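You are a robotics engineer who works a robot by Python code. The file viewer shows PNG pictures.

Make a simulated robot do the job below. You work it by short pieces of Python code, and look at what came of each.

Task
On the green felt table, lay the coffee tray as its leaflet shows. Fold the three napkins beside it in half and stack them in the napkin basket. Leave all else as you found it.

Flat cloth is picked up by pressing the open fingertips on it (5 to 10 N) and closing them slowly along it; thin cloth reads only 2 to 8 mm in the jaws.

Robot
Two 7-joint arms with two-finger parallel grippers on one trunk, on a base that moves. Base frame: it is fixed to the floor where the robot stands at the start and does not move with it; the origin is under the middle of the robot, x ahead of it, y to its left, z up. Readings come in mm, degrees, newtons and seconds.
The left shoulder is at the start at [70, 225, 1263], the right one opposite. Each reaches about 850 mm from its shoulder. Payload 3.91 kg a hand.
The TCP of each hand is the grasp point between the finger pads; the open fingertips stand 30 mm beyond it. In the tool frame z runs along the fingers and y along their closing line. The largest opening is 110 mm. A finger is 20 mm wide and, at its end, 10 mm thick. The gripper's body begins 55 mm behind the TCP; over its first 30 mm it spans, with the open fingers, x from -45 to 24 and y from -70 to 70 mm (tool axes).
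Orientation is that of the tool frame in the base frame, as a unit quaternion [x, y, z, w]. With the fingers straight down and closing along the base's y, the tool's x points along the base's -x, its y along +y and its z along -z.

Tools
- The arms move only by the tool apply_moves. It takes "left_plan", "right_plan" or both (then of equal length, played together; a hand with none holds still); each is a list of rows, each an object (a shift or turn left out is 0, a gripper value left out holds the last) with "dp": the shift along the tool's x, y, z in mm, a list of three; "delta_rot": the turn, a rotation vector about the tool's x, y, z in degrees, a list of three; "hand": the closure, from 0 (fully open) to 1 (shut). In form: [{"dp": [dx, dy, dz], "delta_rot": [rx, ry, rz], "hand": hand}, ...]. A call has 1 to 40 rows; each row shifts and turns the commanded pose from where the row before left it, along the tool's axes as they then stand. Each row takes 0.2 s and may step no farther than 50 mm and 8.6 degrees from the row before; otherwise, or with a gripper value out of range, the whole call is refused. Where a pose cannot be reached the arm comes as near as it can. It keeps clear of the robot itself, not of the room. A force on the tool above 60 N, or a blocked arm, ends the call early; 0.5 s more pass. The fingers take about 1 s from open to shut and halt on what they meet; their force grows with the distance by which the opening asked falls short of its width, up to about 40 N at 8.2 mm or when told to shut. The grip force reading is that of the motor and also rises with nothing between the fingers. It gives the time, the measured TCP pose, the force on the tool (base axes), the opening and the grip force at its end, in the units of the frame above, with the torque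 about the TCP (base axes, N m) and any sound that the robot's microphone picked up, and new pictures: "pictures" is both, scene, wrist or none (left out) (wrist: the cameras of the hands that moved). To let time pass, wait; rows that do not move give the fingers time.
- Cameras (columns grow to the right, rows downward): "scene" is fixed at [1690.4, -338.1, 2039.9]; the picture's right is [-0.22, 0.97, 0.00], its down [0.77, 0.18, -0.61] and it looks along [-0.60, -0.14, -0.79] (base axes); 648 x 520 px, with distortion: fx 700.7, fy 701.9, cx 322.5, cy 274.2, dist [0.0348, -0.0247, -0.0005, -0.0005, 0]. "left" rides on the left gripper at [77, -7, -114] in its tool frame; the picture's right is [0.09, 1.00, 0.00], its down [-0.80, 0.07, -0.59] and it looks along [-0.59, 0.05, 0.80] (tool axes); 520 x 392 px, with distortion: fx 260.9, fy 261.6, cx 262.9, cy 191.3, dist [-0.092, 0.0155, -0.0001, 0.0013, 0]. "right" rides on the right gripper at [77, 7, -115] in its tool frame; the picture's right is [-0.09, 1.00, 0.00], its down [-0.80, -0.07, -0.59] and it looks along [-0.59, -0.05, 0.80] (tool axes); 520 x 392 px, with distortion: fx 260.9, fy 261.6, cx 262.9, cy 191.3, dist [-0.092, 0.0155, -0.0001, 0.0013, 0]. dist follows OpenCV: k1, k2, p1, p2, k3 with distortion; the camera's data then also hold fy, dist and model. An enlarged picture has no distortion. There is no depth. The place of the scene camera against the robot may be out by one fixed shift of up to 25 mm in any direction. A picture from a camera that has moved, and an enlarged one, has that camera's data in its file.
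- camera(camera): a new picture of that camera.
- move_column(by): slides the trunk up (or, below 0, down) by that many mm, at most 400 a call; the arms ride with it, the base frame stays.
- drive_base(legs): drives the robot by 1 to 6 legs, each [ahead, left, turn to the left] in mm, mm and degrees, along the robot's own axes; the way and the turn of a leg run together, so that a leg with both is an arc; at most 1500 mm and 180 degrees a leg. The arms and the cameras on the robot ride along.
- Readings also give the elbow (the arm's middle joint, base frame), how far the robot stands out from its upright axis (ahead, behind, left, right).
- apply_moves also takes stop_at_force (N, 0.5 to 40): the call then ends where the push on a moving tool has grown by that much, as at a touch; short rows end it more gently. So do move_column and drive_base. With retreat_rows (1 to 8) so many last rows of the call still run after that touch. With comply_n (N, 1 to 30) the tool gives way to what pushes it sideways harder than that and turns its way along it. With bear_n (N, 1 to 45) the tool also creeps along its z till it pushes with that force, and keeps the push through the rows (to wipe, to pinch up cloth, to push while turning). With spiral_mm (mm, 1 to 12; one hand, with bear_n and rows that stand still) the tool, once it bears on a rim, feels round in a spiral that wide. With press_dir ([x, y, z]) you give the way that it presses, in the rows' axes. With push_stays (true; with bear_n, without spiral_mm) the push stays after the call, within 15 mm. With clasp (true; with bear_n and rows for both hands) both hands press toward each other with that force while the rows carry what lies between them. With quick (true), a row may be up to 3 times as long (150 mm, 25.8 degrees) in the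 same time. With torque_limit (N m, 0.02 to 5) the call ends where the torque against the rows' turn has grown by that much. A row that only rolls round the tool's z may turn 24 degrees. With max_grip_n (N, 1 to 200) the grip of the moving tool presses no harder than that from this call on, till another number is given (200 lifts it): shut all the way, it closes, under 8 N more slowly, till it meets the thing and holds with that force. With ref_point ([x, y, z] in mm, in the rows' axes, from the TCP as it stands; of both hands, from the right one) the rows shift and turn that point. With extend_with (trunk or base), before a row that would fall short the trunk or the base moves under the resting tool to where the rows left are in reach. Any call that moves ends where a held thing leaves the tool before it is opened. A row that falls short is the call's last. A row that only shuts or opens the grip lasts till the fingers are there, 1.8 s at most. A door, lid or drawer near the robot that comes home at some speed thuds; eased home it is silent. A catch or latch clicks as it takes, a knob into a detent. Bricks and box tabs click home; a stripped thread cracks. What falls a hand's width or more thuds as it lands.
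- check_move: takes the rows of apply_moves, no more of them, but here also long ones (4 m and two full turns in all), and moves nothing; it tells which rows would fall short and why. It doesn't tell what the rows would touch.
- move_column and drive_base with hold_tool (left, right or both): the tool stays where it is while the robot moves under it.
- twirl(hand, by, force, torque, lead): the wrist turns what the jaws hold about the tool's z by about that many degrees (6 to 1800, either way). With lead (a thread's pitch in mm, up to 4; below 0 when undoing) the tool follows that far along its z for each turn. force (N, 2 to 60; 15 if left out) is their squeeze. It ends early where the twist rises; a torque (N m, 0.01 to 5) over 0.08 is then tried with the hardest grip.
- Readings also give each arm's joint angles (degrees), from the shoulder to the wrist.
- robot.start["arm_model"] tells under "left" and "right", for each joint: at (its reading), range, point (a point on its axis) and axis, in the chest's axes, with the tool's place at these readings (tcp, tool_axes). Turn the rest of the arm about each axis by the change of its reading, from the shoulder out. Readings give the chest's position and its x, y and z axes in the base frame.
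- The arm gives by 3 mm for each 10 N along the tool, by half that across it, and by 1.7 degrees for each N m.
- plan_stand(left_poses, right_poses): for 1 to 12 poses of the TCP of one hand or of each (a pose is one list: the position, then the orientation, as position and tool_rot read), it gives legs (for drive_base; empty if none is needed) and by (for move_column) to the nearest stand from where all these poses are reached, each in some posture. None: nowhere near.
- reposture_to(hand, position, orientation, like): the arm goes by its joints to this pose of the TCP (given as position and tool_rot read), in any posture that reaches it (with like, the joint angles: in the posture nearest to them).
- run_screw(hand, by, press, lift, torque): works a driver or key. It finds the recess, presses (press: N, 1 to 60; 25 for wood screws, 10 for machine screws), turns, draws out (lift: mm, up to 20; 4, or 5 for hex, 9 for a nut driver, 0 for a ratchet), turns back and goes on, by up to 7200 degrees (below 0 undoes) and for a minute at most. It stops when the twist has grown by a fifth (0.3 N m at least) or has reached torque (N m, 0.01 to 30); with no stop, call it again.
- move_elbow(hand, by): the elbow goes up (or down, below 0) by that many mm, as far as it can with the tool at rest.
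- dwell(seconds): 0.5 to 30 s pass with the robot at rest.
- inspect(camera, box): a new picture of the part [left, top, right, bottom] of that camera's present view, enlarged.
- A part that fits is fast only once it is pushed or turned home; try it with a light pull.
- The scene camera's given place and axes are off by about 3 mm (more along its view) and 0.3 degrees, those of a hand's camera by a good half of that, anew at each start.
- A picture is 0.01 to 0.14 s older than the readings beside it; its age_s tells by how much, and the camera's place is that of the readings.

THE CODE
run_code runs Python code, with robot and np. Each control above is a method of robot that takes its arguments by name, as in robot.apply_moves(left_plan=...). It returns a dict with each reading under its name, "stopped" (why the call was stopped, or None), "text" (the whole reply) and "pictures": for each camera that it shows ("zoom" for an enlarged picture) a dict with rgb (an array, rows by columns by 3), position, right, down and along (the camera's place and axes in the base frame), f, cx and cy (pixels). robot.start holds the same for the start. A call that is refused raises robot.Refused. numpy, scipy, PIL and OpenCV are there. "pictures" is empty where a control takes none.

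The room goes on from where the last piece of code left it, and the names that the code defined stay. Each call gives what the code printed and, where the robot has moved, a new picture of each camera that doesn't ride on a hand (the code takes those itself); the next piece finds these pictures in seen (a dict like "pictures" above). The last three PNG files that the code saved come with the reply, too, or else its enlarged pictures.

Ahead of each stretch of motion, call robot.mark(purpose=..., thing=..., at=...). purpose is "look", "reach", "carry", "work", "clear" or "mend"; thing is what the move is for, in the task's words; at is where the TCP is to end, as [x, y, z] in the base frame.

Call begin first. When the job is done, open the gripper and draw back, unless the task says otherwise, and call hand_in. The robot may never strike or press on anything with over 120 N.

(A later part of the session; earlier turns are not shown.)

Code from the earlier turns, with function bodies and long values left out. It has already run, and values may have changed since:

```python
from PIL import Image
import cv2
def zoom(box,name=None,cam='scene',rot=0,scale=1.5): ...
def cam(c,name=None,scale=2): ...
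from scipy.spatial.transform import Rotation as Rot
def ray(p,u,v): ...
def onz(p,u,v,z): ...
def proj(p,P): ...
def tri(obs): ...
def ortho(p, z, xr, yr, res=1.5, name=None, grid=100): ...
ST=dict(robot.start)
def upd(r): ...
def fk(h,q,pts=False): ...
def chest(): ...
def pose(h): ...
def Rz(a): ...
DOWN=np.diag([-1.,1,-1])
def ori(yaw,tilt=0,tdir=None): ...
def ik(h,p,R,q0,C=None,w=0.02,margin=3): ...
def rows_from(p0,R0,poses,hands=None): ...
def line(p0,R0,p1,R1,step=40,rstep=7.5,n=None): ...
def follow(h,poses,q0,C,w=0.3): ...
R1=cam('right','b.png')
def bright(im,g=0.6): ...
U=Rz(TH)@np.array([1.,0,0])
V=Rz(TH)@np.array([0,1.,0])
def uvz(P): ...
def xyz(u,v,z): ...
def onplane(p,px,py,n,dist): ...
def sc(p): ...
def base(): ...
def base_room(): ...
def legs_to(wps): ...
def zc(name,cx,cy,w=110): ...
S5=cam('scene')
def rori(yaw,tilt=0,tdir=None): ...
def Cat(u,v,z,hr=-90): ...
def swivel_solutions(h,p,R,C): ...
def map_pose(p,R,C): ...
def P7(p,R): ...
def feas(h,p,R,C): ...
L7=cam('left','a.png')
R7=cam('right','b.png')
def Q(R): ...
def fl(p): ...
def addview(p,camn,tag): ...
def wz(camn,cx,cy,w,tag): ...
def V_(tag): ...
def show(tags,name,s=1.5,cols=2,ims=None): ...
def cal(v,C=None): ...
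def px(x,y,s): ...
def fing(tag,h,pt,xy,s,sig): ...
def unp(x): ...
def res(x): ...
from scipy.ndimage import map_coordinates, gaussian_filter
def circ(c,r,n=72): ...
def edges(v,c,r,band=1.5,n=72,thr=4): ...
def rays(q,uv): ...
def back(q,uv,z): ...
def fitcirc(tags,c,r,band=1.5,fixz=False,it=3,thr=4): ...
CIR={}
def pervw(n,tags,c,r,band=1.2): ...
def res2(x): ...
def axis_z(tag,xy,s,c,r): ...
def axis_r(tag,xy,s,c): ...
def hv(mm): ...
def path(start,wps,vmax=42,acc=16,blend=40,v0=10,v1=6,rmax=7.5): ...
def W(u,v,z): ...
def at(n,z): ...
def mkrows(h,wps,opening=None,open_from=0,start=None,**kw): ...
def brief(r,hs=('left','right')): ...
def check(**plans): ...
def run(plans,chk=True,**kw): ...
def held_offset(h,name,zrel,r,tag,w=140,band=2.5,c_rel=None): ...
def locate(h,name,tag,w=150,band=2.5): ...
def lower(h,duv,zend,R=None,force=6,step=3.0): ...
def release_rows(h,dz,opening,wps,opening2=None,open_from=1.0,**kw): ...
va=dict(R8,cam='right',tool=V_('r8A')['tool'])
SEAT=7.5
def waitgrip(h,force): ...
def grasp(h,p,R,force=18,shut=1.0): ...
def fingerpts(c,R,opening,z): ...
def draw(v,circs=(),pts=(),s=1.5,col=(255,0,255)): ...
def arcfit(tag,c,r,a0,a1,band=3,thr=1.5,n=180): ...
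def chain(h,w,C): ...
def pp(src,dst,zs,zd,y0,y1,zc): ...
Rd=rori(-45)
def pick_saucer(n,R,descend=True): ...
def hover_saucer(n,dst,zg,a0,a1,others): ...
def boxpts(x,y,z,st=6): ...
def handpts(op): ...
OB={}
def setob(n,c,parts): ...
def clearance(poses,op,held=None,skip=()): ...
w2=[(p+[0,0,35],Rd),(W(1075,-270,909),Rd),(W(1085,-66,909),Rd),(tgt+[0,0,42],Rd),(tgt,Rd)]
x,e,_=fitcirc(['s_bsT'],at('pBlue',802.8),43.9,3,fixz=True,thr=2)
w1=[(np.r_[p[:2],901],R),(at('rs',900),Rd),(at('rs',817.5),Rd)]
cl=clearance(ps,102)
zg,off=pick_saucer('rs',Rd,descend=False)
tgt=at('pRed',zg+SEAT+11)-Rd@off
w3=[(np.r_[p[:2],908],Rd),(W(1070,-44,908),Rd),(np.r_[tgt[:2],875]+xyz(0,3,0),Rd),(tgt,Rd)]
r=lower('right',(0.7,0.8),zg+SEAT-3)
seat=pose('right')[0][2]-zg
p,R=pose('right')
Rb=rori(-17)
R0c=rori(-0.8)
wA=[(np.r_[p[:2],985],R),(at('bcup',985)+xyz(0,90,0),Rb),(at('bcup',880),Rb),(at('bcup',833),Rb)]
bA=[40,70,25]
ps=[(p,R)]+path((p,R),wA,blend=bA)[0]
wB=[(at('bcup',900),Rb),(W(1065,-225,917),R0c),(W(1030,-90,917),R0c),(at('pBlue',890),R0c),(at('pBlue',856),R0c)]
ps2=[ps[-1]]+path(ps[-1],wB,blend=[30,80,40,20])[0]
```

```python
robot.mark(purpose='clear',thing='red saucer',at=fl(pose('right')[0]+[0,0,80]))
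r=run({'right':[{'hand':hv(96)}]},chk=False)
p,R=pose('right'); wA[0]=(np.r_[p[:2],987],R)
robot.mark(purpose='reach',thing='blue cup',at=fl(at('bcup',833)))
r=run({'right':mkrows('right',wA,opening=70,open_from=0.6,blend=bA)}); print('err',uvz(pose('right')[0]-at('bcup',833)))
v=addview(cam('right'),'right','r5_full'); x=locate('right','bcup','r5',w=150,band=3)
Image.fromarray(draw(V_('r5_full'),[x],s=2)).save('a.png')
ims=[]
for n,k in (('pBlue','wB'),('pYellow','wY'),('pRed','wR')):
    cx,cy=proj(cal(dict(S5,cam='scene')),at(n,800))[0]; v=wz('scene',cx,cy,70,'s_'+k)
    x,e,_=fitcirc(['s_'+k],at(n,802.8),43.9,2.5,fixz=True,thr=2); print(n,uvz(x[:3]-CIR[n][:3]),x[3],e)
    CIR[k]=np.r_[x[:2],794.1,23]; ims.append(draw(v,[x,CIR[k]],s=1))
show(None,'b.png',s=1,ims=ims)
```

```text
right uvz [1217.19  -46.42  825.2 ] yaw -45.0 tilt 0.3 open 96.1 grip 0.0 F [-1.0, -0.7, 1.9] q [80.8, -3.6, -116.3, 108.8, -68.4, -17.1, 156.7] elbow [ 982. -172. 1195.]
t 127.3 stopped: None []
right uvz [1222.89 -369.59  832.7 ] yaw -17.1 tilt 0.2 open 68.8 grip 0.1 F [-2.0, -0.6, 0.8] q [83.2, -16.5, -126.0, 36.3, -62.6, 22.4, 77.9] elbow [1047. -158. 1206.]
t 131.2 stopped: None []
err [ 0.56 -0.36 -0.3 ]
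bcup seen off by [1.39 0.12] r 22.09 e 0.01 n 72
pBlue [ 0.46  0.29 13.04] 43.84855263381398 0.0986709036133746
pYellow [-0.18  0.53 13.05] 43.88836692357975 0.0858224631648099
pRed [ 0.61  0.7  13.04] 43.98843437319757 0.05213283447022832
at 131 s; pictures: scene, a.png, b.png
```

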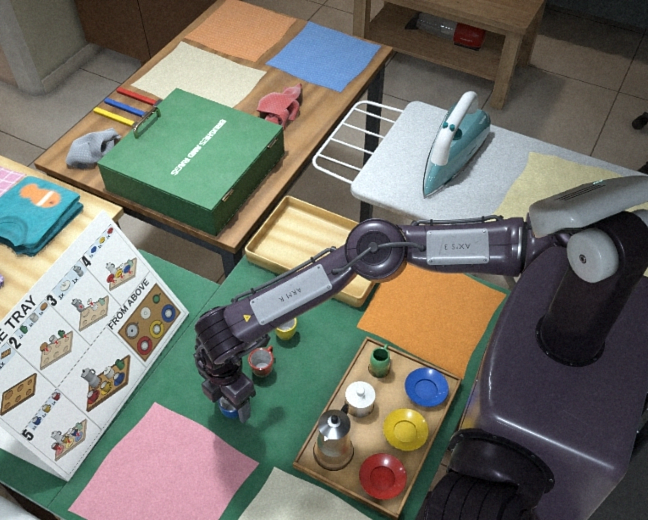

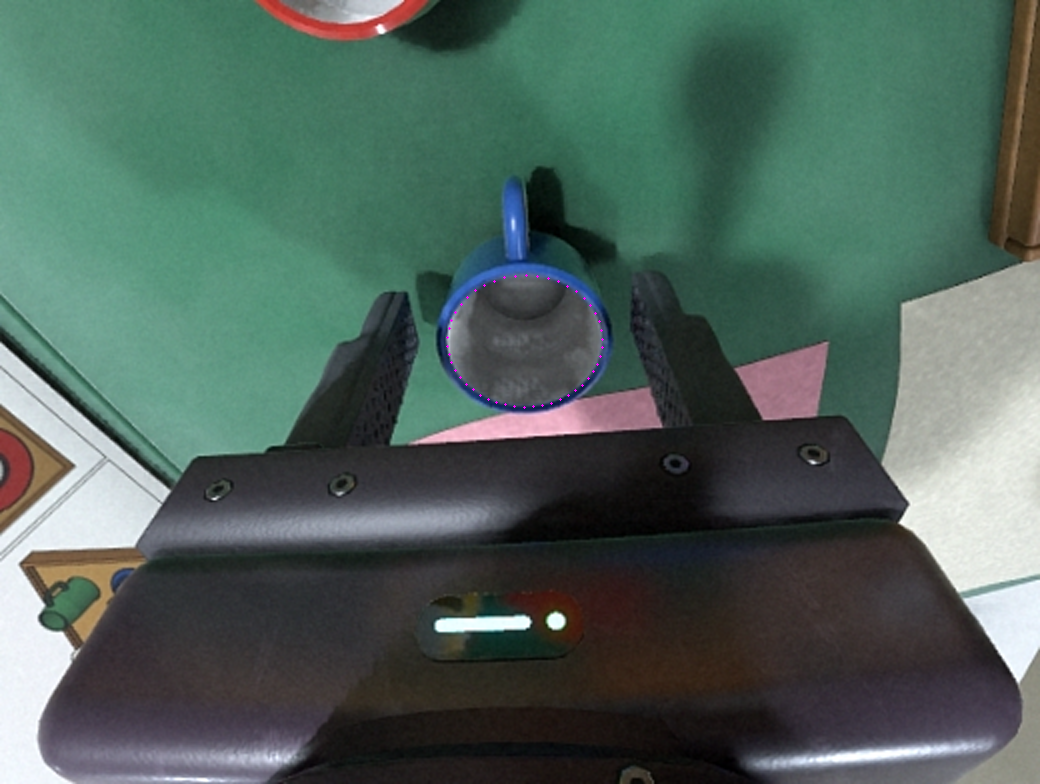

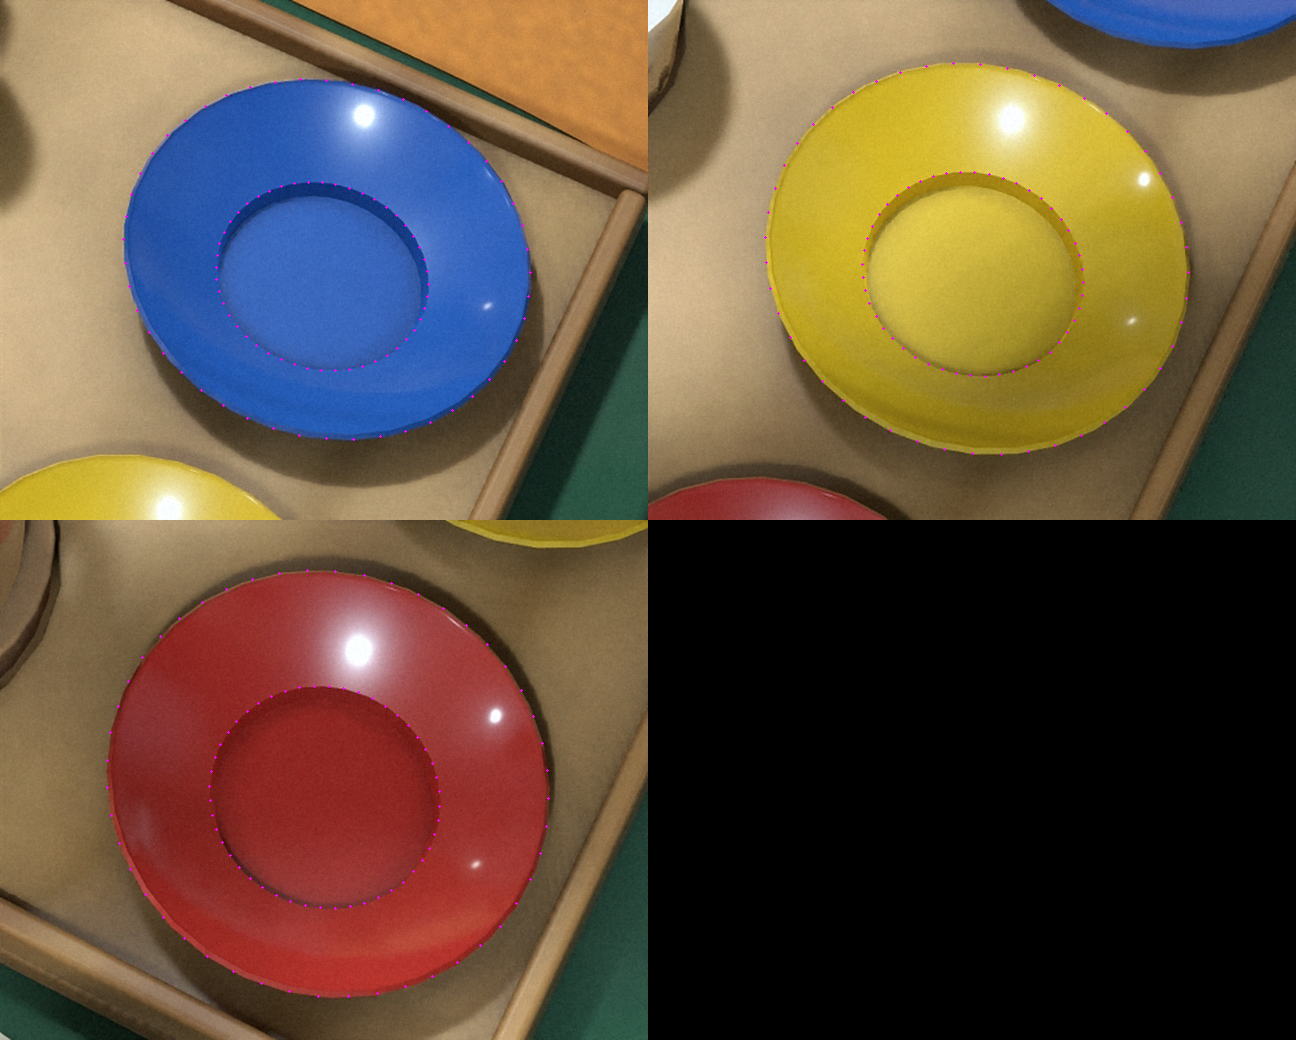

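```python
RISE=11.6
def pick_cup(n,R):
    grasp('right',at(n,833)+xyz(0.4,0,0),R,force=16)
    assert ST['right_grip_force']>7 and 43<ST['right_opening']<51
    zg=pose('right')[0][2]
    xh=held_offset('right',n,823.5-zg,22,n+'_a',w=150)
    p,R=pose('right'); return zg,R.T@(np.r_[xh[:2],p[2]]-p)
def hover_cup(n,dst,zg):
    xh=held_offset('right',n,823.5-zg,22,n+'_h',w=150)
    print('held - well',uvz(xh[:3]-CIR[dst][:3]))
    v=wz('right',262,135,190,n+'_hs'); c,e,k=arcfit(n+'_hs',np.r_[CIR[dst][:2],802.8],43.9,115,245,band=2.5); print('saucer by wrist',uvz(c-CIR[dst][:3]),e,k)
    d=uvz(c-xh[:3])[:2]; print('correction',d)
    cx,cy=proj(cal(dict(S5,cam='scene')),CIR[dst][:3])[0]
    v2=wz('scene',cx,cy-5,80,'s_'+n+'_h')
    show(None,'a.png',s=1,ims=[draw(v,[np.r_[c,43.9],xh],s=1.4),draw(v2,[CIR[dst],xh,np.r_[xh[:3],24.7]],s=1.1)])
    return d
zg,off=pick_cup('bcup',Rb); OB.pop('bcup')
p,R=pose('right'); tgt=at('wB',zg+RISE+11)-R0c@off
wB=[(np.r_[p[:2],900],Rb),(W(1065,-225,921),R0c),(W(1030,-85,921),R0c),(np.r_[tgt[:2],890],R0c),(tgt,R0c)]
robot.mark(purpose='carry',thing='blue cup',at=fl(at('wB',zg+RISE)))
r=run({'right':mkrows('right',wB,blend=[30,80,35,20])}); print('err',uvz(pose('right')[0]-tgt))
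d=hover_cup('bcup','wB',zg)
```

```text
right uvz [1222.66 -368.71  833.9 ] yaw -17.1 tilt 0.1 open 46.8 grip 14.9 F [-2.0, -1.1, 0.7] q [83.4, -16.6, -125.9, 36.6, -63.0, 22.2, 78.0] elbow [1047. -158. 1207.]
t 133.0 stopped: None []
grip 14.9 open 46.8
err [-0.06  0.51  0.9 ]
bcup held at [1223.95 -369.57  823.5 ] r 22.30 e 0.04 n 71 tool frame [-1.5  -0.43 10.4 ]
right uvz [1006.63  -42.62  855.8 ] yaw -0.8 tilt 0.3 open 46.8 grip 15.5 F [-1.3, -0.8, 0.7] q [86.6, 45.2, -124.0, 138.0, -65.4, -28.2, 88.3] elbow [ 744. -101. 1227.]
t 136.3 stopped: None []
err [-1.57  0.71 -0.7 ]
bcup held at [1008.35  -43.06  845.4 ] r 22.36 e 0.04 n 64 tool frame [-1.69 -0.38 10.41]
held - well [-1.33  0.73 51.3 ]
saucer by wrist [ 0.66 -0.82  8.7 ] 0.11833486245127744 65
correction [ 1.99 -1.55]
at 136 s; pictures: scene, a.png
```

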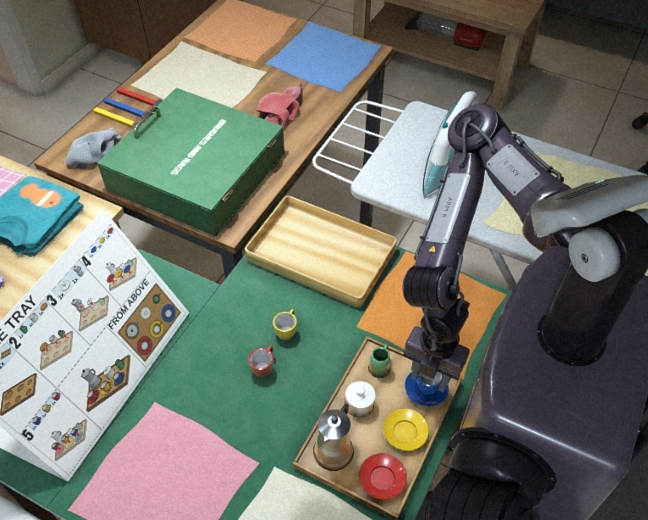

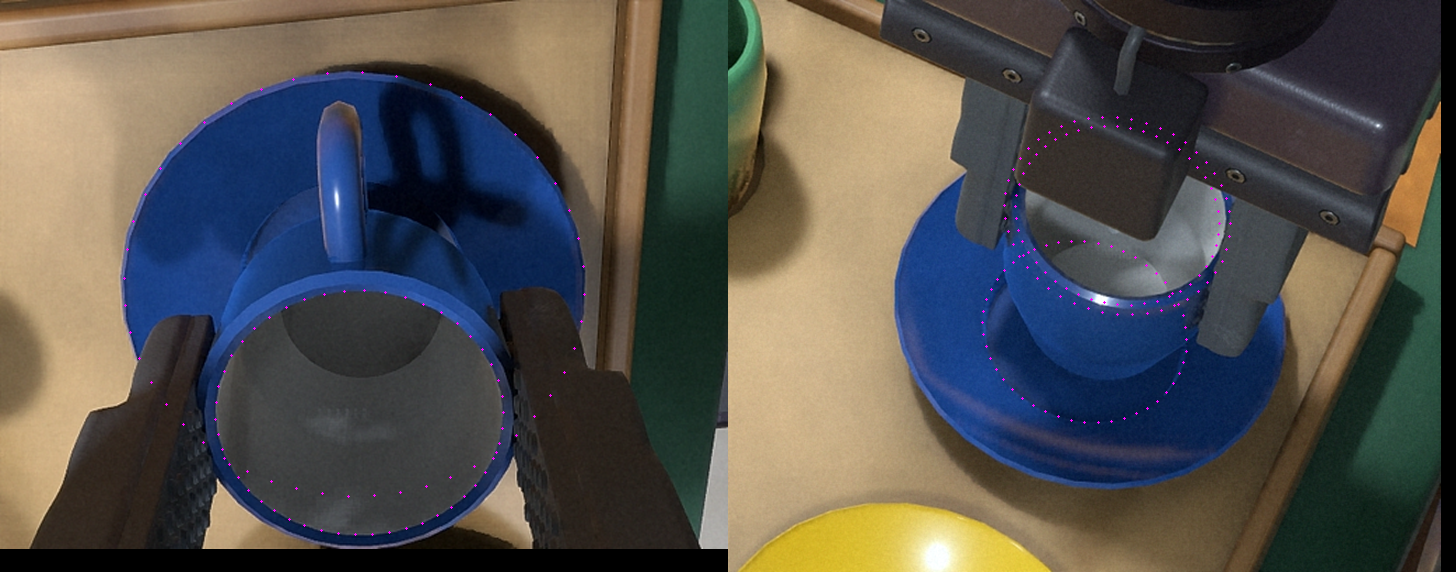

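```python
r=lower('right',(2.7,-1.6),zg+RISE-4); print('rise',pose('right')[0][2]-zg)
v2=wz('scene',426,385,70,'s_bc2'); Image.fromarray(draw(v2,[CIR['wB']],s=1.4)).save('a.png')
```

```text
right uvz [1008.95  -43.98  845.8 ] yaw -0.8 tilt 0.3 open 46.8 grip 15.2 F [-1.1, -0.5, 0.3] q [85.0, 44.4, -124.3, 136.2, -64.2, -29.3, 87.2] elbow [ 748. -103. 1220.]
t 138.1 stopped: stopped in row 6 (right hand): the force on the tool changed by as much as was asked; the commanded pose now lies on the row's line, as far along as the tool got ["stopped in row 6 (right hand): the force on the tool changed by as much as was asked; the commanded pose now lies on the row's line, as far along as the tool got"]
xy err [-0.38  0.24]
rise 11.899999999999977
at 138 s; pictures: scene, a.png
```

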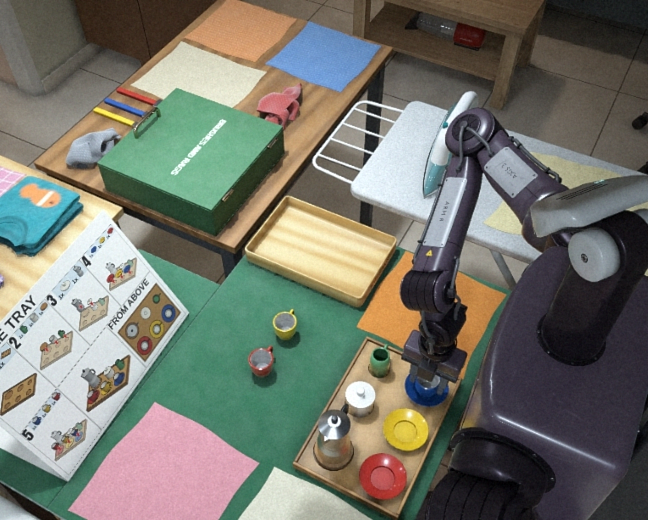

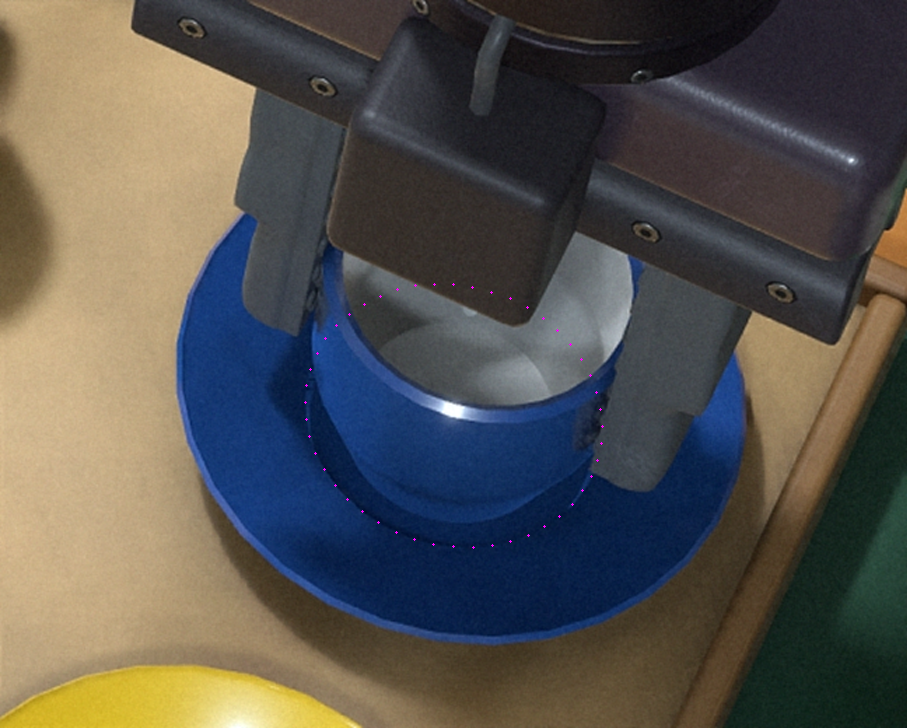

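```python
robot.mark(purpose='clear',thing='blue cup',at=fl(pose('right')[0]+[0,0,50]))
r=run({'right':[{'hand':hv(69)}]},chk=False)
setob('bcupT',CIR['wB'],[(0,0,25,836),(-30,0,5,832),(-37,0,5,832)])
p,R=pose('right'); Ry=rori(3.7)
w1=[(np.r_[p[:2],903],R),(at('ycup',897),Ry),(at('ycup',833),Ry)]
ps=[(p,R)]+path((p,R),w1,blend=[22,30])[0]; print(clearance(ps,69))
robot.mark(purpose='reach',thing='yellow cup',at=fl(at('ycup',833)))
r=run({'right':mkrows('right',w1,blend=[22,30])}); print('err',uvz(pose('right')[0]-at('ycup',833))); assert r['stopped'] is None
zg,off=pick_cup('ycup',Ry); OB.pop('ycup'); off=off+[1.1,0,0]
p,R=pose('right'); tgt=at('wY',zg+RISE+11)-R0c@off
wB=[(np.r_[p[:2],915],Ry),(W(1055,-150,922),R0c),(np.r_[tgt[:2],915],R0c),(tgt,R0c)]
ps=[(p,R)]+path((p,R),wB,blend=[40,60,30])[0]; cl=clearance(ps,48,held=(25,56)); print(cl); assert min(cl.values())>=12
robot.mark(purpose='carry',thing='yellow cup',at=fl(at('wY',zg+RISE)))
r=run({'right':mkrows('right',wB,blend=[40,60,30])}); print('err',uvz(pose('right')[0]-tgt))
d=hover_cup('ycup','wY',zg)
```

```text
right uvz [1009.66  -45.14  844.9 ] yaw -0.8 tilt 0.2 open 68.8 grip 0.0 F [-1.0, -0.5, 0.9] q [84.9, 44.2, -124.2, 135.8, -64.1, -29.1, 87.0] elbow [ 748. -104. 1219.]
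t 139.7 stopped: None []
{'jug': 26, 'ycup': 9, 'bcupT': 8}
right uvz [1015.73 -365.73  832.9 ] yaw 3.7 tilt 0.4 open 68.8 grip 0.0 F [-0.8, -0.2, 1.0] q [87.2, 21.1, -117.6, 68.3, -62.5, 7.6, 46.2] elbow [ 854. -164. 1228.]
t 142.5 stopped: None []
err [ 1.59  0.05 -0.1 ]
right uvz [1014.7  -365.38  833.2 ] yaw 3.7 tilt 0.5 open 47.2 grip 8.9 F [-1.2, -0.9, 0.4] q [87.3, 22.1, -117.4, 69.4, -61.9, 6.9, 46.3] elbow [ 850. -162. 1228.]
t 144.0 stopped: None []
grip 14.6 open 46.8
err [0.12 0.19 0.2 ]
ycup held at [1015.88 -366.14  823.5 ] r 22.13 e 0.05 n 72 tool frame [-1.16 -0.59  9.71]
{'sugar': 17, 'jug': 21, 'rcup': 33}
right uvz [1111.82  -44.75  855.4 ] yaw -0.6 tilt 0.3 open 46.8 grip 15.1 F [-1.7, -0.6, 0.2] q [87.2, 16.3, -119.0, 128.7, -67.8, -20.6, 109.9] elbow [ 879. -170. 1225.]
t 148.1 stopped: None []
err [-1.08 -0.26 -0.41]
ycup held at [1112.84  -45.15  845.7 ] r 22.12 e 0.05 n 67 tool frame [-1.06 -0.37  9.7 ]
held - well [-0.13 -0.04 51.6 ]
saucer by wrist [0.61 0.2  8.7 ] 0.17517722002764202 65
correction [0.74 0.24]
at 148 s; pictures: scene, a.png
```

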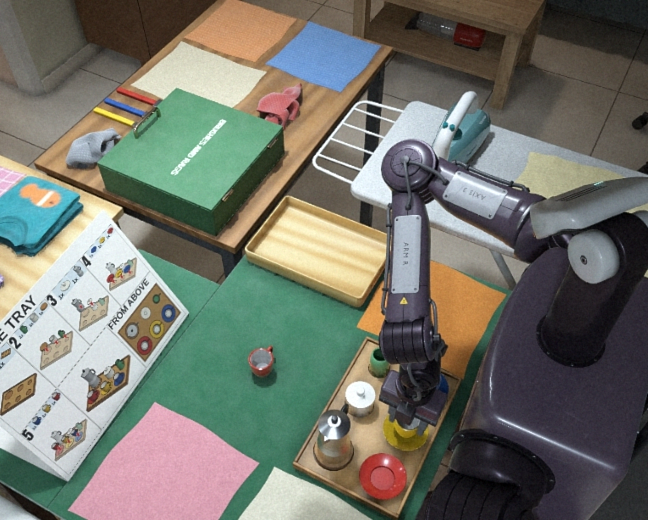

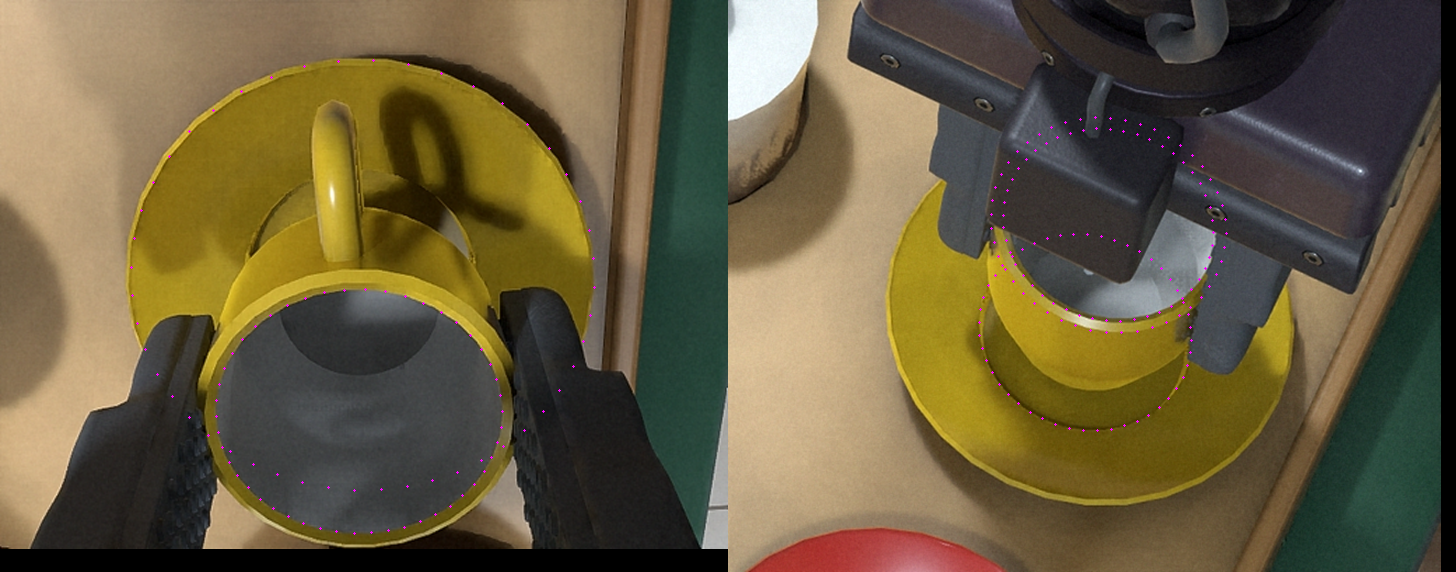

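```python
r=lower('right',(1.0,0.0),zg+RISE-3); rise=pose('right')[0][2]-zg; print('rise',rise); assert 10<rise<13.5
robot.mark(purpose='clear',thing='yellow cup',at=fl(pose('right')[0]+[0,0,50]))
r=run({'right':[{'hand':hv(69)}]},chk=False)
setob('ycupT',CIR['wY'],[(0,0,25,836),(-30,0,5,832),(-37,0,5,832)])
p,R=pose('right'); Rr_=rori(-2)
w1=[(np.r_[p[:2],903],R),(W(1095,-170,905),Rr_),(at('rcup',897),Rr_),(at('rcup',833),Rr_)]
ps=[(p,R)]+path((p,R),w1,blend=[22,60,30])[0]; cl=clearance(ps,69,skip=('rcup','ycupT')); print(cl); assert min(cl.values())>=15
robot.mark(purpose='reach',thing='red cup',at=fl(at('rcup',833)))
r=run({'right':mkrows('right',w1,blend=[22,60,30])}); print('err',uvz(pose('right')[0]-at('rcup',833))); assert r['stopped'] is None
zg,off=pick_cup('rcup',Rr_); OB.pop('rcup'); off=off+[0.6,0,0]
p,R=pose('right'); tgt=at('wR',zg+RISE+11)-R0c@off
wB=[(np.r_[p[:2],922],Rr_),(W(1078,-190,925),R0c),(W(1085,-42,922),R0c),(np.r_[tgt[:2],908]+xyz(0,3,0),R0c),(tgt,R0c)]; bB=[40,60,60,25]
ps=[(p,R)]+path((p,R),wB,blend=bB)[0]; cl=clearance(ps,48,held=(25,56)); print(cl); assert min(cl.values())>=12
robot.mark(purpose='carry',thing='red cup',at=fl(at('wR',zg+RISE)))
r=run({'right':mkrows('right',wB,blend=bB)}); print('err',uvz(pose('right')[0]-tgt))
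d=hover_cup('rcup','wR',zg)
```

```text
right uvz [1112.18  -44.55  846.1 ] yaw -0.6 tilt 0.3 open 46.8 grip 15.6 F [-1.3, -0.2, 0.0] q [85.9, 16.0, -120.0, 127.4, -67.0, -21.8, 108.8] elbow [ 880. -170. 1219.]
t 149.7 stopped: stopped in row 5 (right hand): the force on the tool changed by as much as was asked; the commanded pose now lies on the row's line, as far along as the tool got ["stopped in row 5 (right hand): the force on the tool changed by as much as was asked; the commanded pose now lies on the row's line, as far along as the tool got"]
xy err [-0.64  0.2 ]
rise 12.899999999999977
right uvz [1112.18  -44.55  845.6 ] yaw -0.6 tilt 0.3 open 68.8 grip 0.0 F [-1.2, -0.3, 0.6] q [85.9, 16.0, -120.0, 127.3, -67.0, -21.8, 108.7] elbow [ 880. -170. 1218.]
t 150.4 stopped: None []
{'pot': 39, 'sugar': 26}
right uvz [1115.58 -365.63  832.5 ] yaw -2.2 tilt 0.4 open 68.8 grip 0.1 F [-1.6, -0.5, 1.1] q [87.2, 5.7, -120.0, 60.1, -61.8, 12.2, 60.6] elbow [ 933. -178. 1225.]
t 153.3 stopped: None []
err [ 0.01 -0.75 -0.5 ]
right uvz [1116.13 -364.14  833.4 ] yaw -1.8 tilt 0.3 open 46.8 grip 15.1 F [-1.5, -0.5, 0.5] q [87.5, 6.1, -120.0, 61.5, -61.5, 11.2, 61.1] elbow [ 931. -178. 1227.]
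t 155.0 stopped: None []
grip 15.1 open 46.8
err [0.16 0.73 0.4 ]
rcup held at [1117.52 -364.69  823.5 ] r 22.11 e 0.04 n 71 tool frame [-1.42 -0.46  9.9 ]
{'pot': 18, 'sugar': 21, 'jug': 36, 'ycupT': 22}
right uvz [1217.94  -45.71  855.9 ] yaw -0.9 tilt 0.2 open 46.8 grip 15.8 F [-1.1, -0.6, 1.3] q [88.7, -4.9, -115.6, 113.6, -66.8, -11.5, 117.6] elbow [ 990. -176. 1234.]
t 158.4 stopped: None []
err [ 0.92  0.19 -0.1 ]
rcup held at [1219.51  -46.08  846.  ] r 22.15 e 0.05 n 67 tool frame [-1.55 -0.33  9.9 ]
held - well [ 1.69  0.33 51.9 ]
saucer by wrist [1.01 1.12 8.7 ] 0.18260013572606226 65
correction [-0.68  0.79]
at 158 s; pictures: scene, a.png
```

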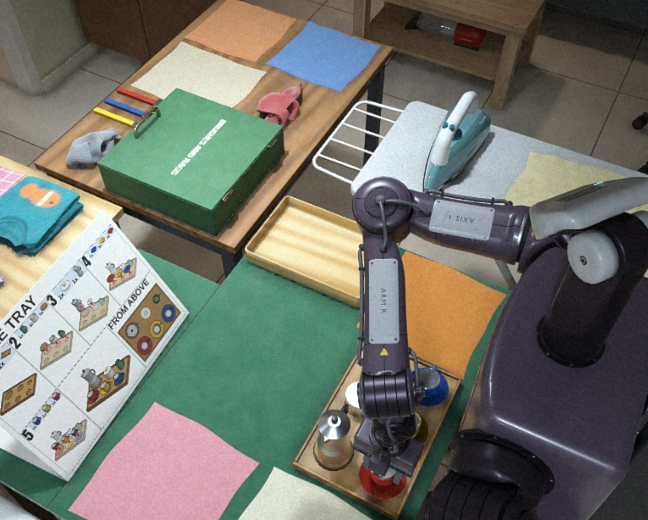

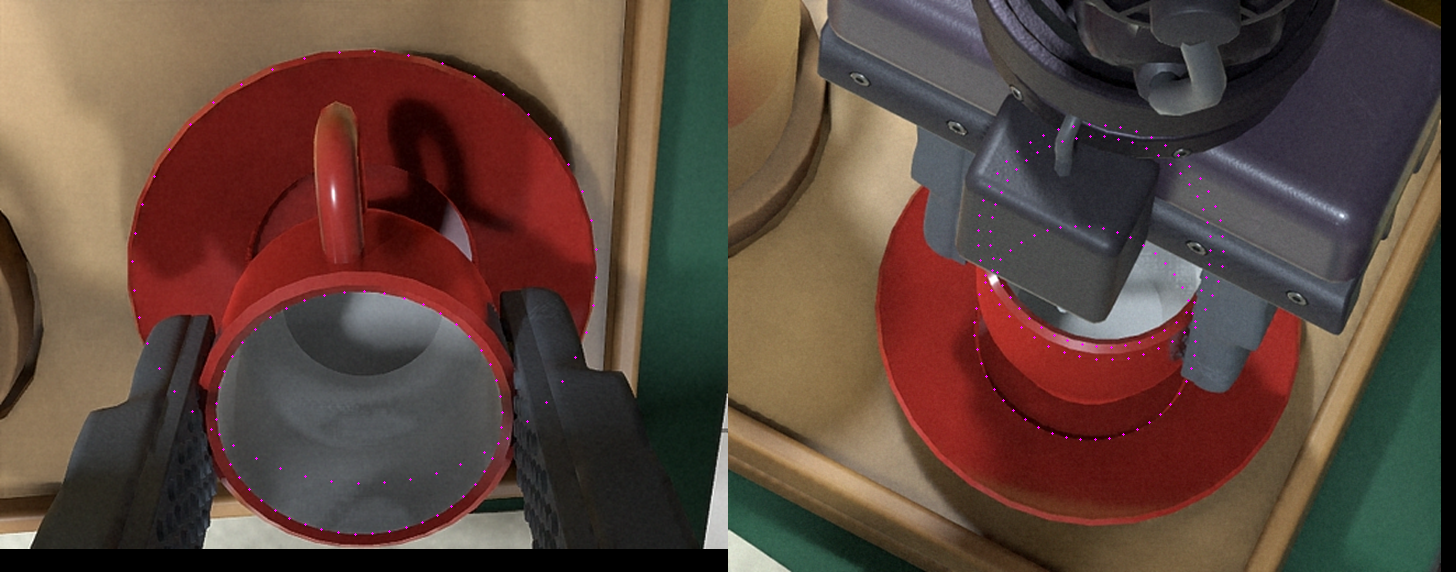

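```python
r=lower('right',(-0.4,0.4),zg+RISE-3); rise=pose('right')[0][2]-zg; print('rise',rise); assert 10<rise<13.5
robot.mark(purpose='clear',thing='red cup',at=fl(pose('right')[0]+[0,0,50]))
r=run({'right':[{'hand':hv(69)}]},chk=False)
setob('rcupT',CIR['wR'],[(0,0,25,836),(-30,0,5,832),(-37,0,5,832)])
def rortho(views,z,ur,vr,res=1.0,name=None,grid=50,marks=()):
    """top view as the robot faces it: right = -u, up = -v"""
    us=np.arange(ur[1],ur[0],-res); vs=np.arange(vr[0],vr[1],res)
    VV,UU=np.meshgrid(vs,us,indexing='ij'); P=UU.ravel()[:,None]*U+VV.ravel()[:,None]*V+[0,0,z]
    im=np.zeros(UU.shape+(3,),np.uint8)
    for v in views:
        q=cal(v); uv=proj(q,P).astype(np.float32).reshape(UU.shape+(2,)); H,W_=v['rgb'].shape[:2]
        d=P-q['position']; cosang=(d@q['along']/np.linalg.norm(d,axis=1)).reshape(UU.shape)
        m=(uv[...,0]>=0)&(uv[...,0]<=W_-1)&(uv[...,1]>=0)&(uv[...,1]<=H-1)&(cosang>0.55)
        if v['cam']!='scene' and 'dist' in v: m&=uv[...,1]<212
        t=cv2.remap(v['rgb'],uv[...,0],uv[...,1],cv2.INTER_CUBIC); im[m]=t[m]
    if grid:
        ov=im.copy()
        for u in np.arange(np.ceil(ur[0]/grid)*grid,ur[1],grid):
            c=int(round((ur[1]-u)/res)); cv2.line(ov,(c,0),(c,im.shape[0]),(255,255,255),1)
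            for i_ in(im,ov): cv2.putText(i_,str(int(u)),(c+2,12),0,0.38,(255,255,0),1)
        for v_ in np.arange(np.ceil(vr[0]/grid)*grid,vr[1],grid):
            r_=int(round((v_-vr[0])/res)); cv2.line(ov,(0,r_),(im.shape[1],r_),(255,255,255),1)
            for i_ in(im,ov): cv2.putText(i_,str(int(v_)),(2,r_-2),0,0.38,(255,255,0),1)
        im=cv2.addWeighted(im,0.75,ov,0.25,0)
    for (u,v_) in marks: cv2.drawMarker(im,(int(round((ur[1]-u)/res)),int(round((v_-vr[0])/res))),(0,0,255),0,11,1)
    if name: Image.fromarray(im).save(name)
    return im
s5=dict(S5,cam='scene')
l7=dict(L7,cam='left'); 
l7['tool']=(np.array([1413.9,-538.1,1079.3]),Rot.from_quat([0.133,0.989,-0.007,0.069]).as_matrix())
rortho([V_('r5_full'),l7,V_('l9'),s5]+[V_('s_'+k) for k in('basketA','basketB','orA','orB','orC','pinkA','pinkB','white')],778.5,(620,1580),(-620,70),0.7,'a.png')
rortho([V_('rs_h_full'),l7],778.5,(1230,1580),(-620,70),0.7,'b.png')
rortho([s5]+[V_('s_'+k) for k in('basketA','basketB')],812,(620,950),(-620,-200),0.5,'c.png')
```

```text
right uvz [1217.57  -45.49  846.2 ] yaw -0.9 tilt 0.2 open 46.8 grip 14.4 F [-0.7, -0.2, 0.8] q [87.5, -5.1, -116.8, 112.5, -66.0, -12.5, 116.7] elbow [ 990. -175. 1227.]
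t 160.0 stopped: stopped in row 5 (right hand): the force on the tool changed by as much as was asked; the commanded pose now lies on the row's line, as far along as the tool got ["stopped in row 5 (right hand): the force on the tool changed by as much as was asked; the commanded pose now lies on the row's line, as far along as the tool got"]
xy err [ 0.03 -0.18]
rise 12.800000000000068
right uvz [1216.95  -45.86  845.8 ] yaw -0.9 tilt 0.1 open 68.8 grip 0.1 F [-0.5, -0.1, 1.2] q [87.5, -5.0, -116.9, 112.5, -65.9, -12.4, 116.6] elbow [ 989. -175. 1227.]
t 160.8 stopped: None []
at 161 s; pictures: scene, a.png, b.png, c.png
```

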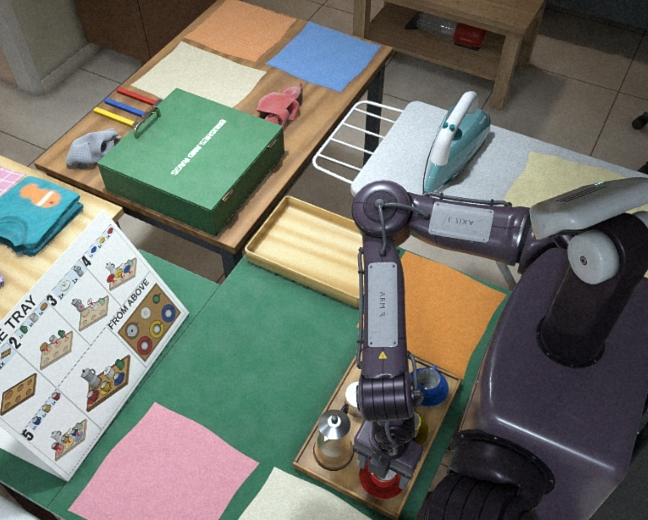

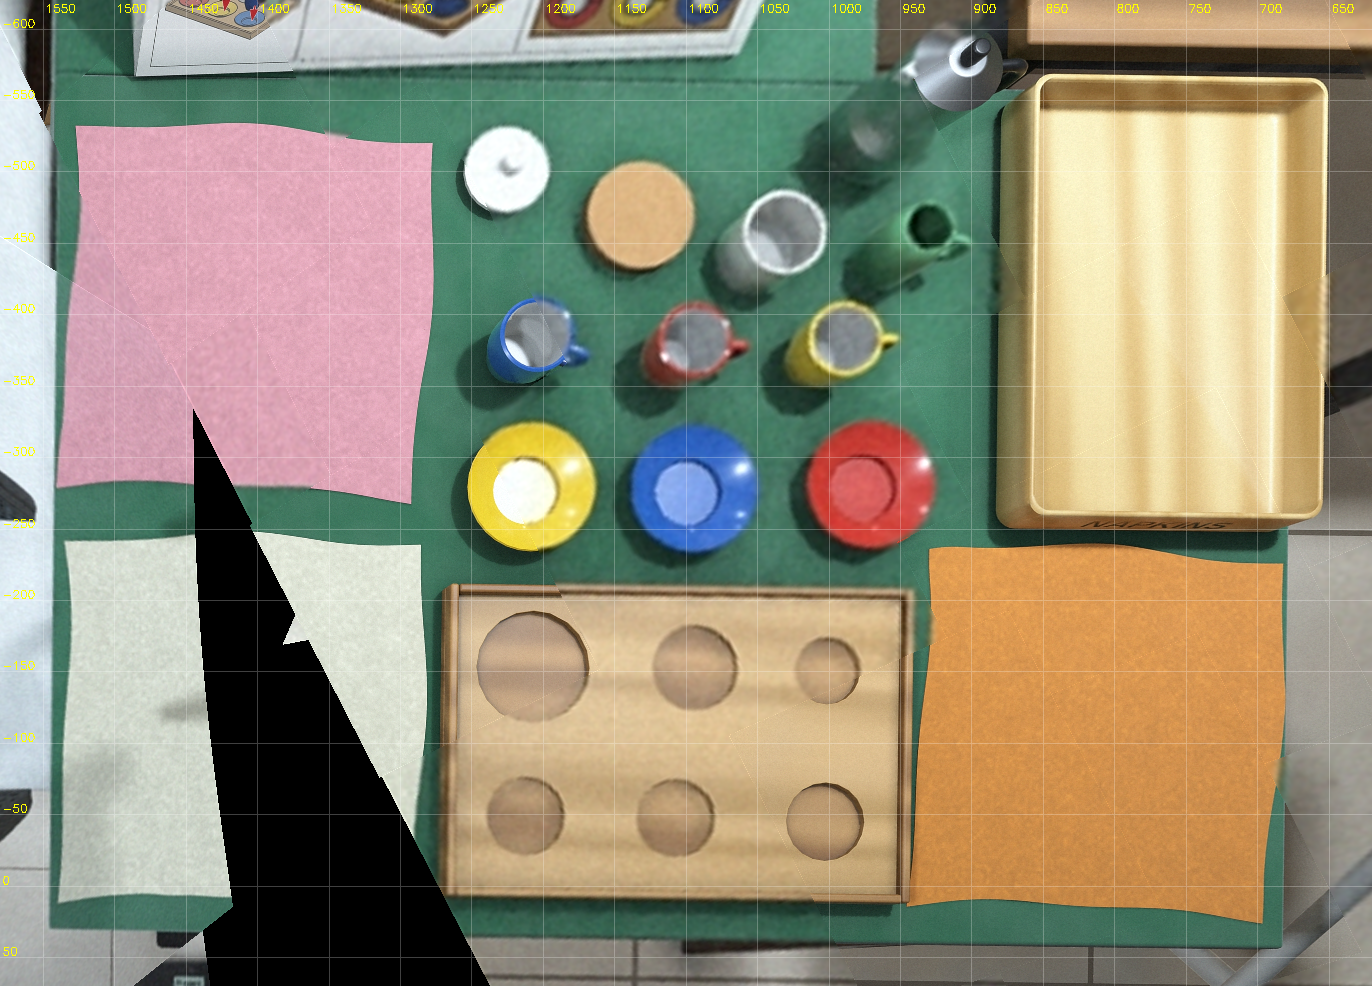

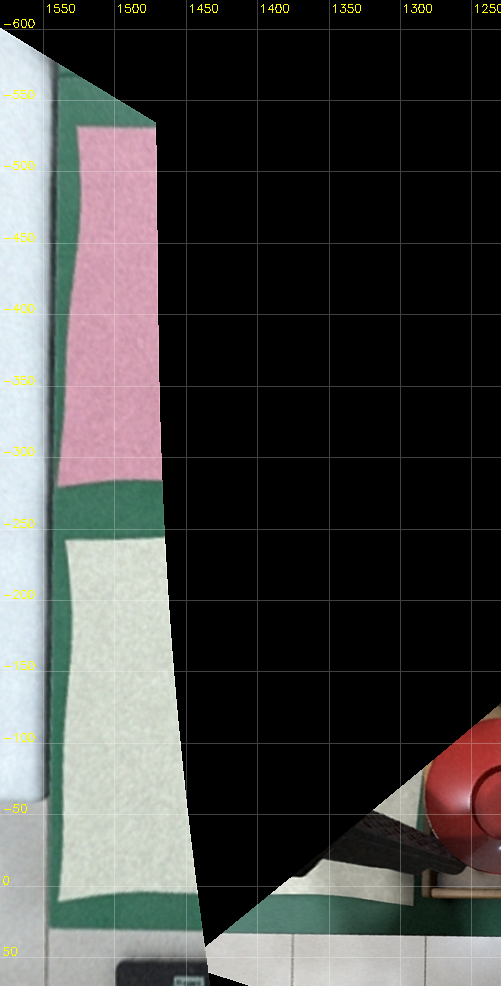

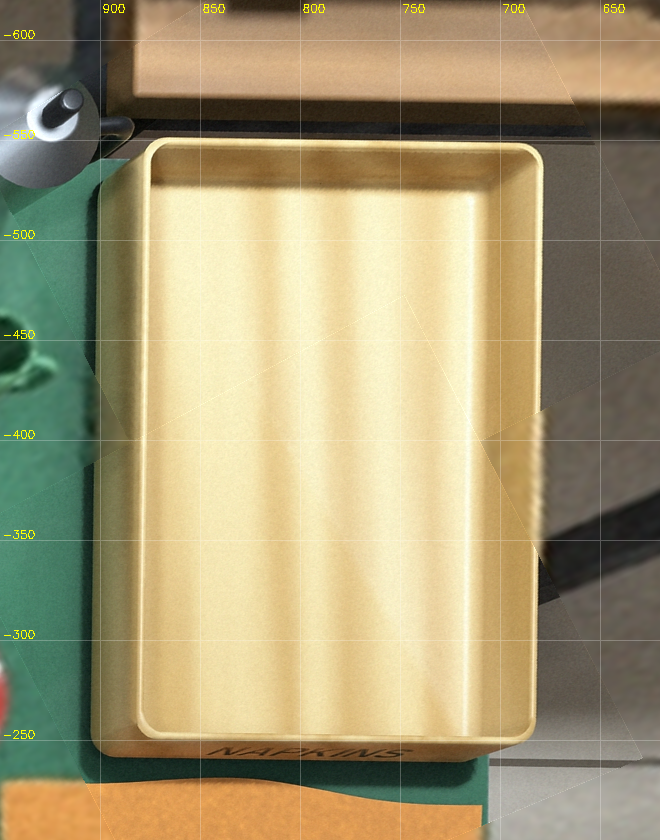

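```python
im=rortho([s5]+[V_('s_'+k) for k in('orA','orB','orC')],778.5,(660,960),(-250,45),0.25,None,grid=0).astype(float)
a=gaussian_filter(im[...,0]-im[...,1],1.0)
# near edge (v ~ 15) and far edge (v ~ -235) as functions of u
def edgepos(col,lo,hi):
    g=np.abs(np.gradient(col[lo:hi])); k=g.argmax(); w=g[max(k-4,0):k+5]**2; return lo+(np.arange(max(k-4,0),max(k-4,0)+len(w))*w).sum()/w.sum()
us=960-0.25*np.arange(im.shape[1]); m=(us<925)&(us>700)
e1=np.array([-250+0.25*edgepos(a[:,j],1000,1160) for j in np.where(m)[0]]); e2=np.array([-250+0.25*edgepos(a[:,j],30,130) for j in np.where(m)[0]])
from scipy.ndimage import gaussian_filter1d as g1
for e in (e1,e2): print(np.round(np.degrees(np.arctan(g1(e,5,order=1)/0.25))[::12],1))
# basket rim height and ironing board edge
r7=dict(R7,cam='right',tool=(np.array([512.4,-454.3,1213.2]),Rot.from_quat([0.795,0.606,0.001,0.0]).as_matrix()))
for z in (808,812,816,820):
    print(z,[uvz(onz(cal(r7),*px(a_,b_,2),z))[:2] for a_,b_ in [(602,100),(830,60),(720,19),(650,331)]],[uvz(onz(cal(V_('s_moka')),*px(a_,b_,2),z))[:2] for a_,b_ in [(1000,262)]])
print('board edge',[uvz(onz(cal(r7),*px(a_,b_,2),868)) for a_,b_ in [(568,30),(574,190),(540,231)]])
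print('iron tip',uvz(tri([(cal(r7),*px(497,10,2)),(cal(s5),*px(849,393,2))])[0]))
print('box corner',uvz(tri([(cal(dict(R1,cam='right',tool=(np.array([407.5,-462.9,1212.3]),DOWN))),*px(168,150,2)),(cal(s5),*px(566,255,2))])[0]))
print('wood table corner',[uvz(onz(cal(V_('s_moka')),*px(485,80,2),z)) for z in(740,760,780)], [uvz(onz(cal(va),*px(310,138,2),z)) for z in(740,760,780)])
print('box near corner',[uvz(onz(cal(s5),*px(427,418,2),z)) for z in(820,850,880)], [uvz(onz(cal(va),*px(190,173,2),z)) for z in(820,850,880)])
```

```text
[-0.6 -7.  -6.2 -6.2 -5.4 -4.3 -4.8 -3.3 -2.8 -2.1 -0.9 -1.   0.3  1.3  1.6  3.   2.2  3.6  3.8  4.6  5.   6.   5.7  5.6  6.4  5.2  5.8  5.8  5.2
  5.3  4.4  4.2  4.2  3.7  3.9  2.6  1.9  1.7  2.2  1.6  0.6  1.3  1.1  1.1  0.4  1.1  0.4  1.4  1.8  1.7  2.4  2.8  2.1  3.6  4.2  5.1  5.7  6.7
  6.8  7.6  8.2  9.3  8.6  9.8 10.3 10.6 10.4 10.1 11.4 10.5 10.8  9.3  9.1  9.5  9.5]
[-0.5 -5.5 -3.6 -1.7 -0.1  1.9  2.3  2.8  3.   1.9  1.3  0.6  0.5 -0.6 -0.7 -1.4 -0.8 -1.5 -2.7 -3.  -2.9 -3.5 -3.2 -3.6 -3.5 -3.9 -3.7 -4.2 -3.1
 -3.1 -2.4 -3.2 -3.2 -2.1 -1.1 -0.7 -0.8  0.1  1.3  4.2  1.6  4.9  4.1  6.1  6.6  8.4  8.7  9.8  9.1 10.2 11.2 10.8 11.7 10.  10.6 10.7 12.4 10.5
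 11.3  9.8 10.2  9.4  8.6  7.6  6.7  6.8  5.9  5.7  3.7  4.3  4.2  1.7  1.9  1.8  1.1]
808 [array([ 681.31, -303.96]), array([ 887.1 , -285.46]), array([ 784.15, -247.5 ]), array([ 731.66, -553.38])] [array([ 873.09, -462.89])]
812 [array([ 680.82, -303.41]), array([ 885.04, -285.05]), array([ 782.88, -247.38]), array([ 730.79, -550.91])] [array([ 875.79, -461.14])]
816 [array([ 680.34, -302.85]), array([ 882.98, -284.64]), array([ 781.61, -247.26]), array([ 729.92, -548.45])] [array([ 878.48, -459.39])]
820 [array([ 679.86, -302.3 ]), array([ 880.92, -284.23]), array([ 780.34, -247.14]), array([ 729.05, -545.99])] [array([ 881.18, -457.64])]
board edge [array([ 649.84, -243.77,  868.  ]), array([ 647.74, -365.85,  868.  ]), array([ 614.94, -399.87,  868.  ])]
iron tip [ 598.87 -225.61  884.99]
box corner [ 559.09 -621.83  905.56]
wood table corner [array([ 833.99, -611.19,  740.  ]), array([ 847.37, -600.63,  760.  ]), array([ 860.75, -590.07,  780.  ])] [array([ 891.76, -600.85,  740.  ]), array([ 890.3 , -592.41,  760.  ]), array([ 888.85, -583.98,  780.  ])]
box near corner [array([ 806.99, -677.04,  820.  ]), array([ 829.02, -658.57,  850.  ]), array([ 851.05, -640.1 ,  880.  ])] [array([ 879.4 , -681.44,  820.  ]), array([ 877.66, -661.13,  850.  ]), array([ 875.91, -640.83,  880.  ])]
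at 161 s; pictures: none, as the robot has not moved
```

```python
NAP={'white':np.array([(1534,-241),(1286,-238),(1290,13),(1539,11)],float),'pink':np.array([(1526,-531),(1278,-519),(1292,-268),(1540,-279)],float),'orange':np.array([(929,-236),(682,-225),(697,26),(944,14)],float)}
def pair(cu,cv,z,ang,half=100,lean=0):
    """both hands on a line through (cu,cv); ang = room azimuth from the right hand to the left; both cameras on that side"""
    d=np.array([np.cos(np.radians(ang)),np.sin(np.radians(ang))]); R=rori(ang+180,lean,ang+90)
    return {'left':(W(cu+half*d[0],cv+half*d[1],z),R),'right':(W(cu-half*d[0],cv-half*d[1],z),R)}
Mm=np.diag([1.,-1,1])
def as_right(h,p,R,C):
    pl=C[1].T@(p-C[0]); Rl=C[1].T@R
    if h=='left': pl=Mm@pl; Rl=Mm@Rl@Mm
    c,_=chest(); Rc=Rz(base()[1]); return c+Rc@pl,Rc@Rl
def test_chain(h,seq):
    """seq: list of (pose, stand); tested on the right arm (mirrored for the left)"""
    p,R=pose('right'); ws=[(p+[0,0,70],R),(W(1080,-200,900),rori(0))]
    if h=='right': ws+=[(W(1080,-200,900),rori(80))]
    k=len(ws)
    ws+=[as_right(h,*ps_,C) for ps_,C in seq]
    t=check(right=rows_from(p,R,ws)); return k,t
for st in [(1215,135,1253,-65),(1230,150,1253,-70),(1200,110,1253,-60)]:
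    C=Cat(*st); print('---',st)
    for nm,seq in (('white',[pair(1412,-114,900,-1),pair(1412,-114,806,-1),pair(1412,-114,960,-1),pair(1400,-380,960,-20)]),('pink',[pair(1409,-399,900,-3),pair(1409,-399,806,-3),pair(1409,-399,960,-3)])):
        for h in('left','right'): print(nm,h,test_chain(h,[(s_[h],C) for s_ in seq]))
for st in [(990,110,1253,-118),(985,80,1253,-115),(985,70,1253,-120),(985,70,1200,-115)]:
    C=Cat(*st); print('---',st)
    seq=[pair(930,-398,950,-90),pair(850,-398,900,-90),pair(744,-398,820,-90),pair(740,-398,820,-90,lean=12),pair(720,-398,900,-90)]
    for h in('left','right'): print('basket',h,test_chain(h,[(s_[h],C) for s_ in seq]))
```

```text
--- (1215, 135, 1253, -65)
white left (2, 'every row is in reach')
white right (3, 'every row is in reach')
pink left (2, 'every row is in reach')
pink right (3, 'every row is in reach')
--- (1230, 150, 1253, -70)
white left (2, 'every row is in reach')
white right (3, 'every row is in reach')
pink left (2, 'every row is in reach')
pink right (3, 'every row is in reach')
--- (1200, 110, 1253, -60)
white left (2, 'every row is in reach')
white right (3, 'every row is in reach')
pink left (2, 'every row is in reach')
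pink right (3, 'every row is in reach')
--- (990, 110, 1253, -118)
basket left (2, 'right hand would fall short: row 5, 6, 7 (row 5: joint 3 at its end (1 is at the shoulder); short by 23.0 mm and 0.0 degrees; another posture of the arm reaches the last pose; with extend_with the robot looks for a place from which the rows are in reach)')
basket right (3, 'every row is in reach')
--- (985, 80, 1253, -115)
basket left (2, 'right hand would fall short: row 5, 6, 7 (row 5: joint 3 at its end (1 is at the shoulder); short by 7.0 mm and 0.0 degrees; another posture of the arm reaches the last pose; with extend_with the robot looks for a place from which the rows are in reach)')
basket right (3, 'every row is in reach')
--- (985, 70, 1253, -120)
basket left (2, 'right hand would fall short: row 6 (row 6: joint 3 at its end (1 is at the shoulder); short by 4.0 mm and 6.0 degrees; another posture of the arm reaches the last pose; with extend_with the robot looks for a place from which the rows are in reach)')
basket right (3, 'every row is in reach')
--- (985, 70, 1200, -115)
basket left (2, 'right hand would fall short: row 6, 7 (row 6: joint 3 at its end (1 is at the shoulder); short by 4.0 mm and 8.0 degrees; another posture of the arm reaches the last pose; with extend_with the robot looks for a place from which the rows are in reach)')
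basket right (3, 'every row is in reach')
at 161 s; pictures: scene
```

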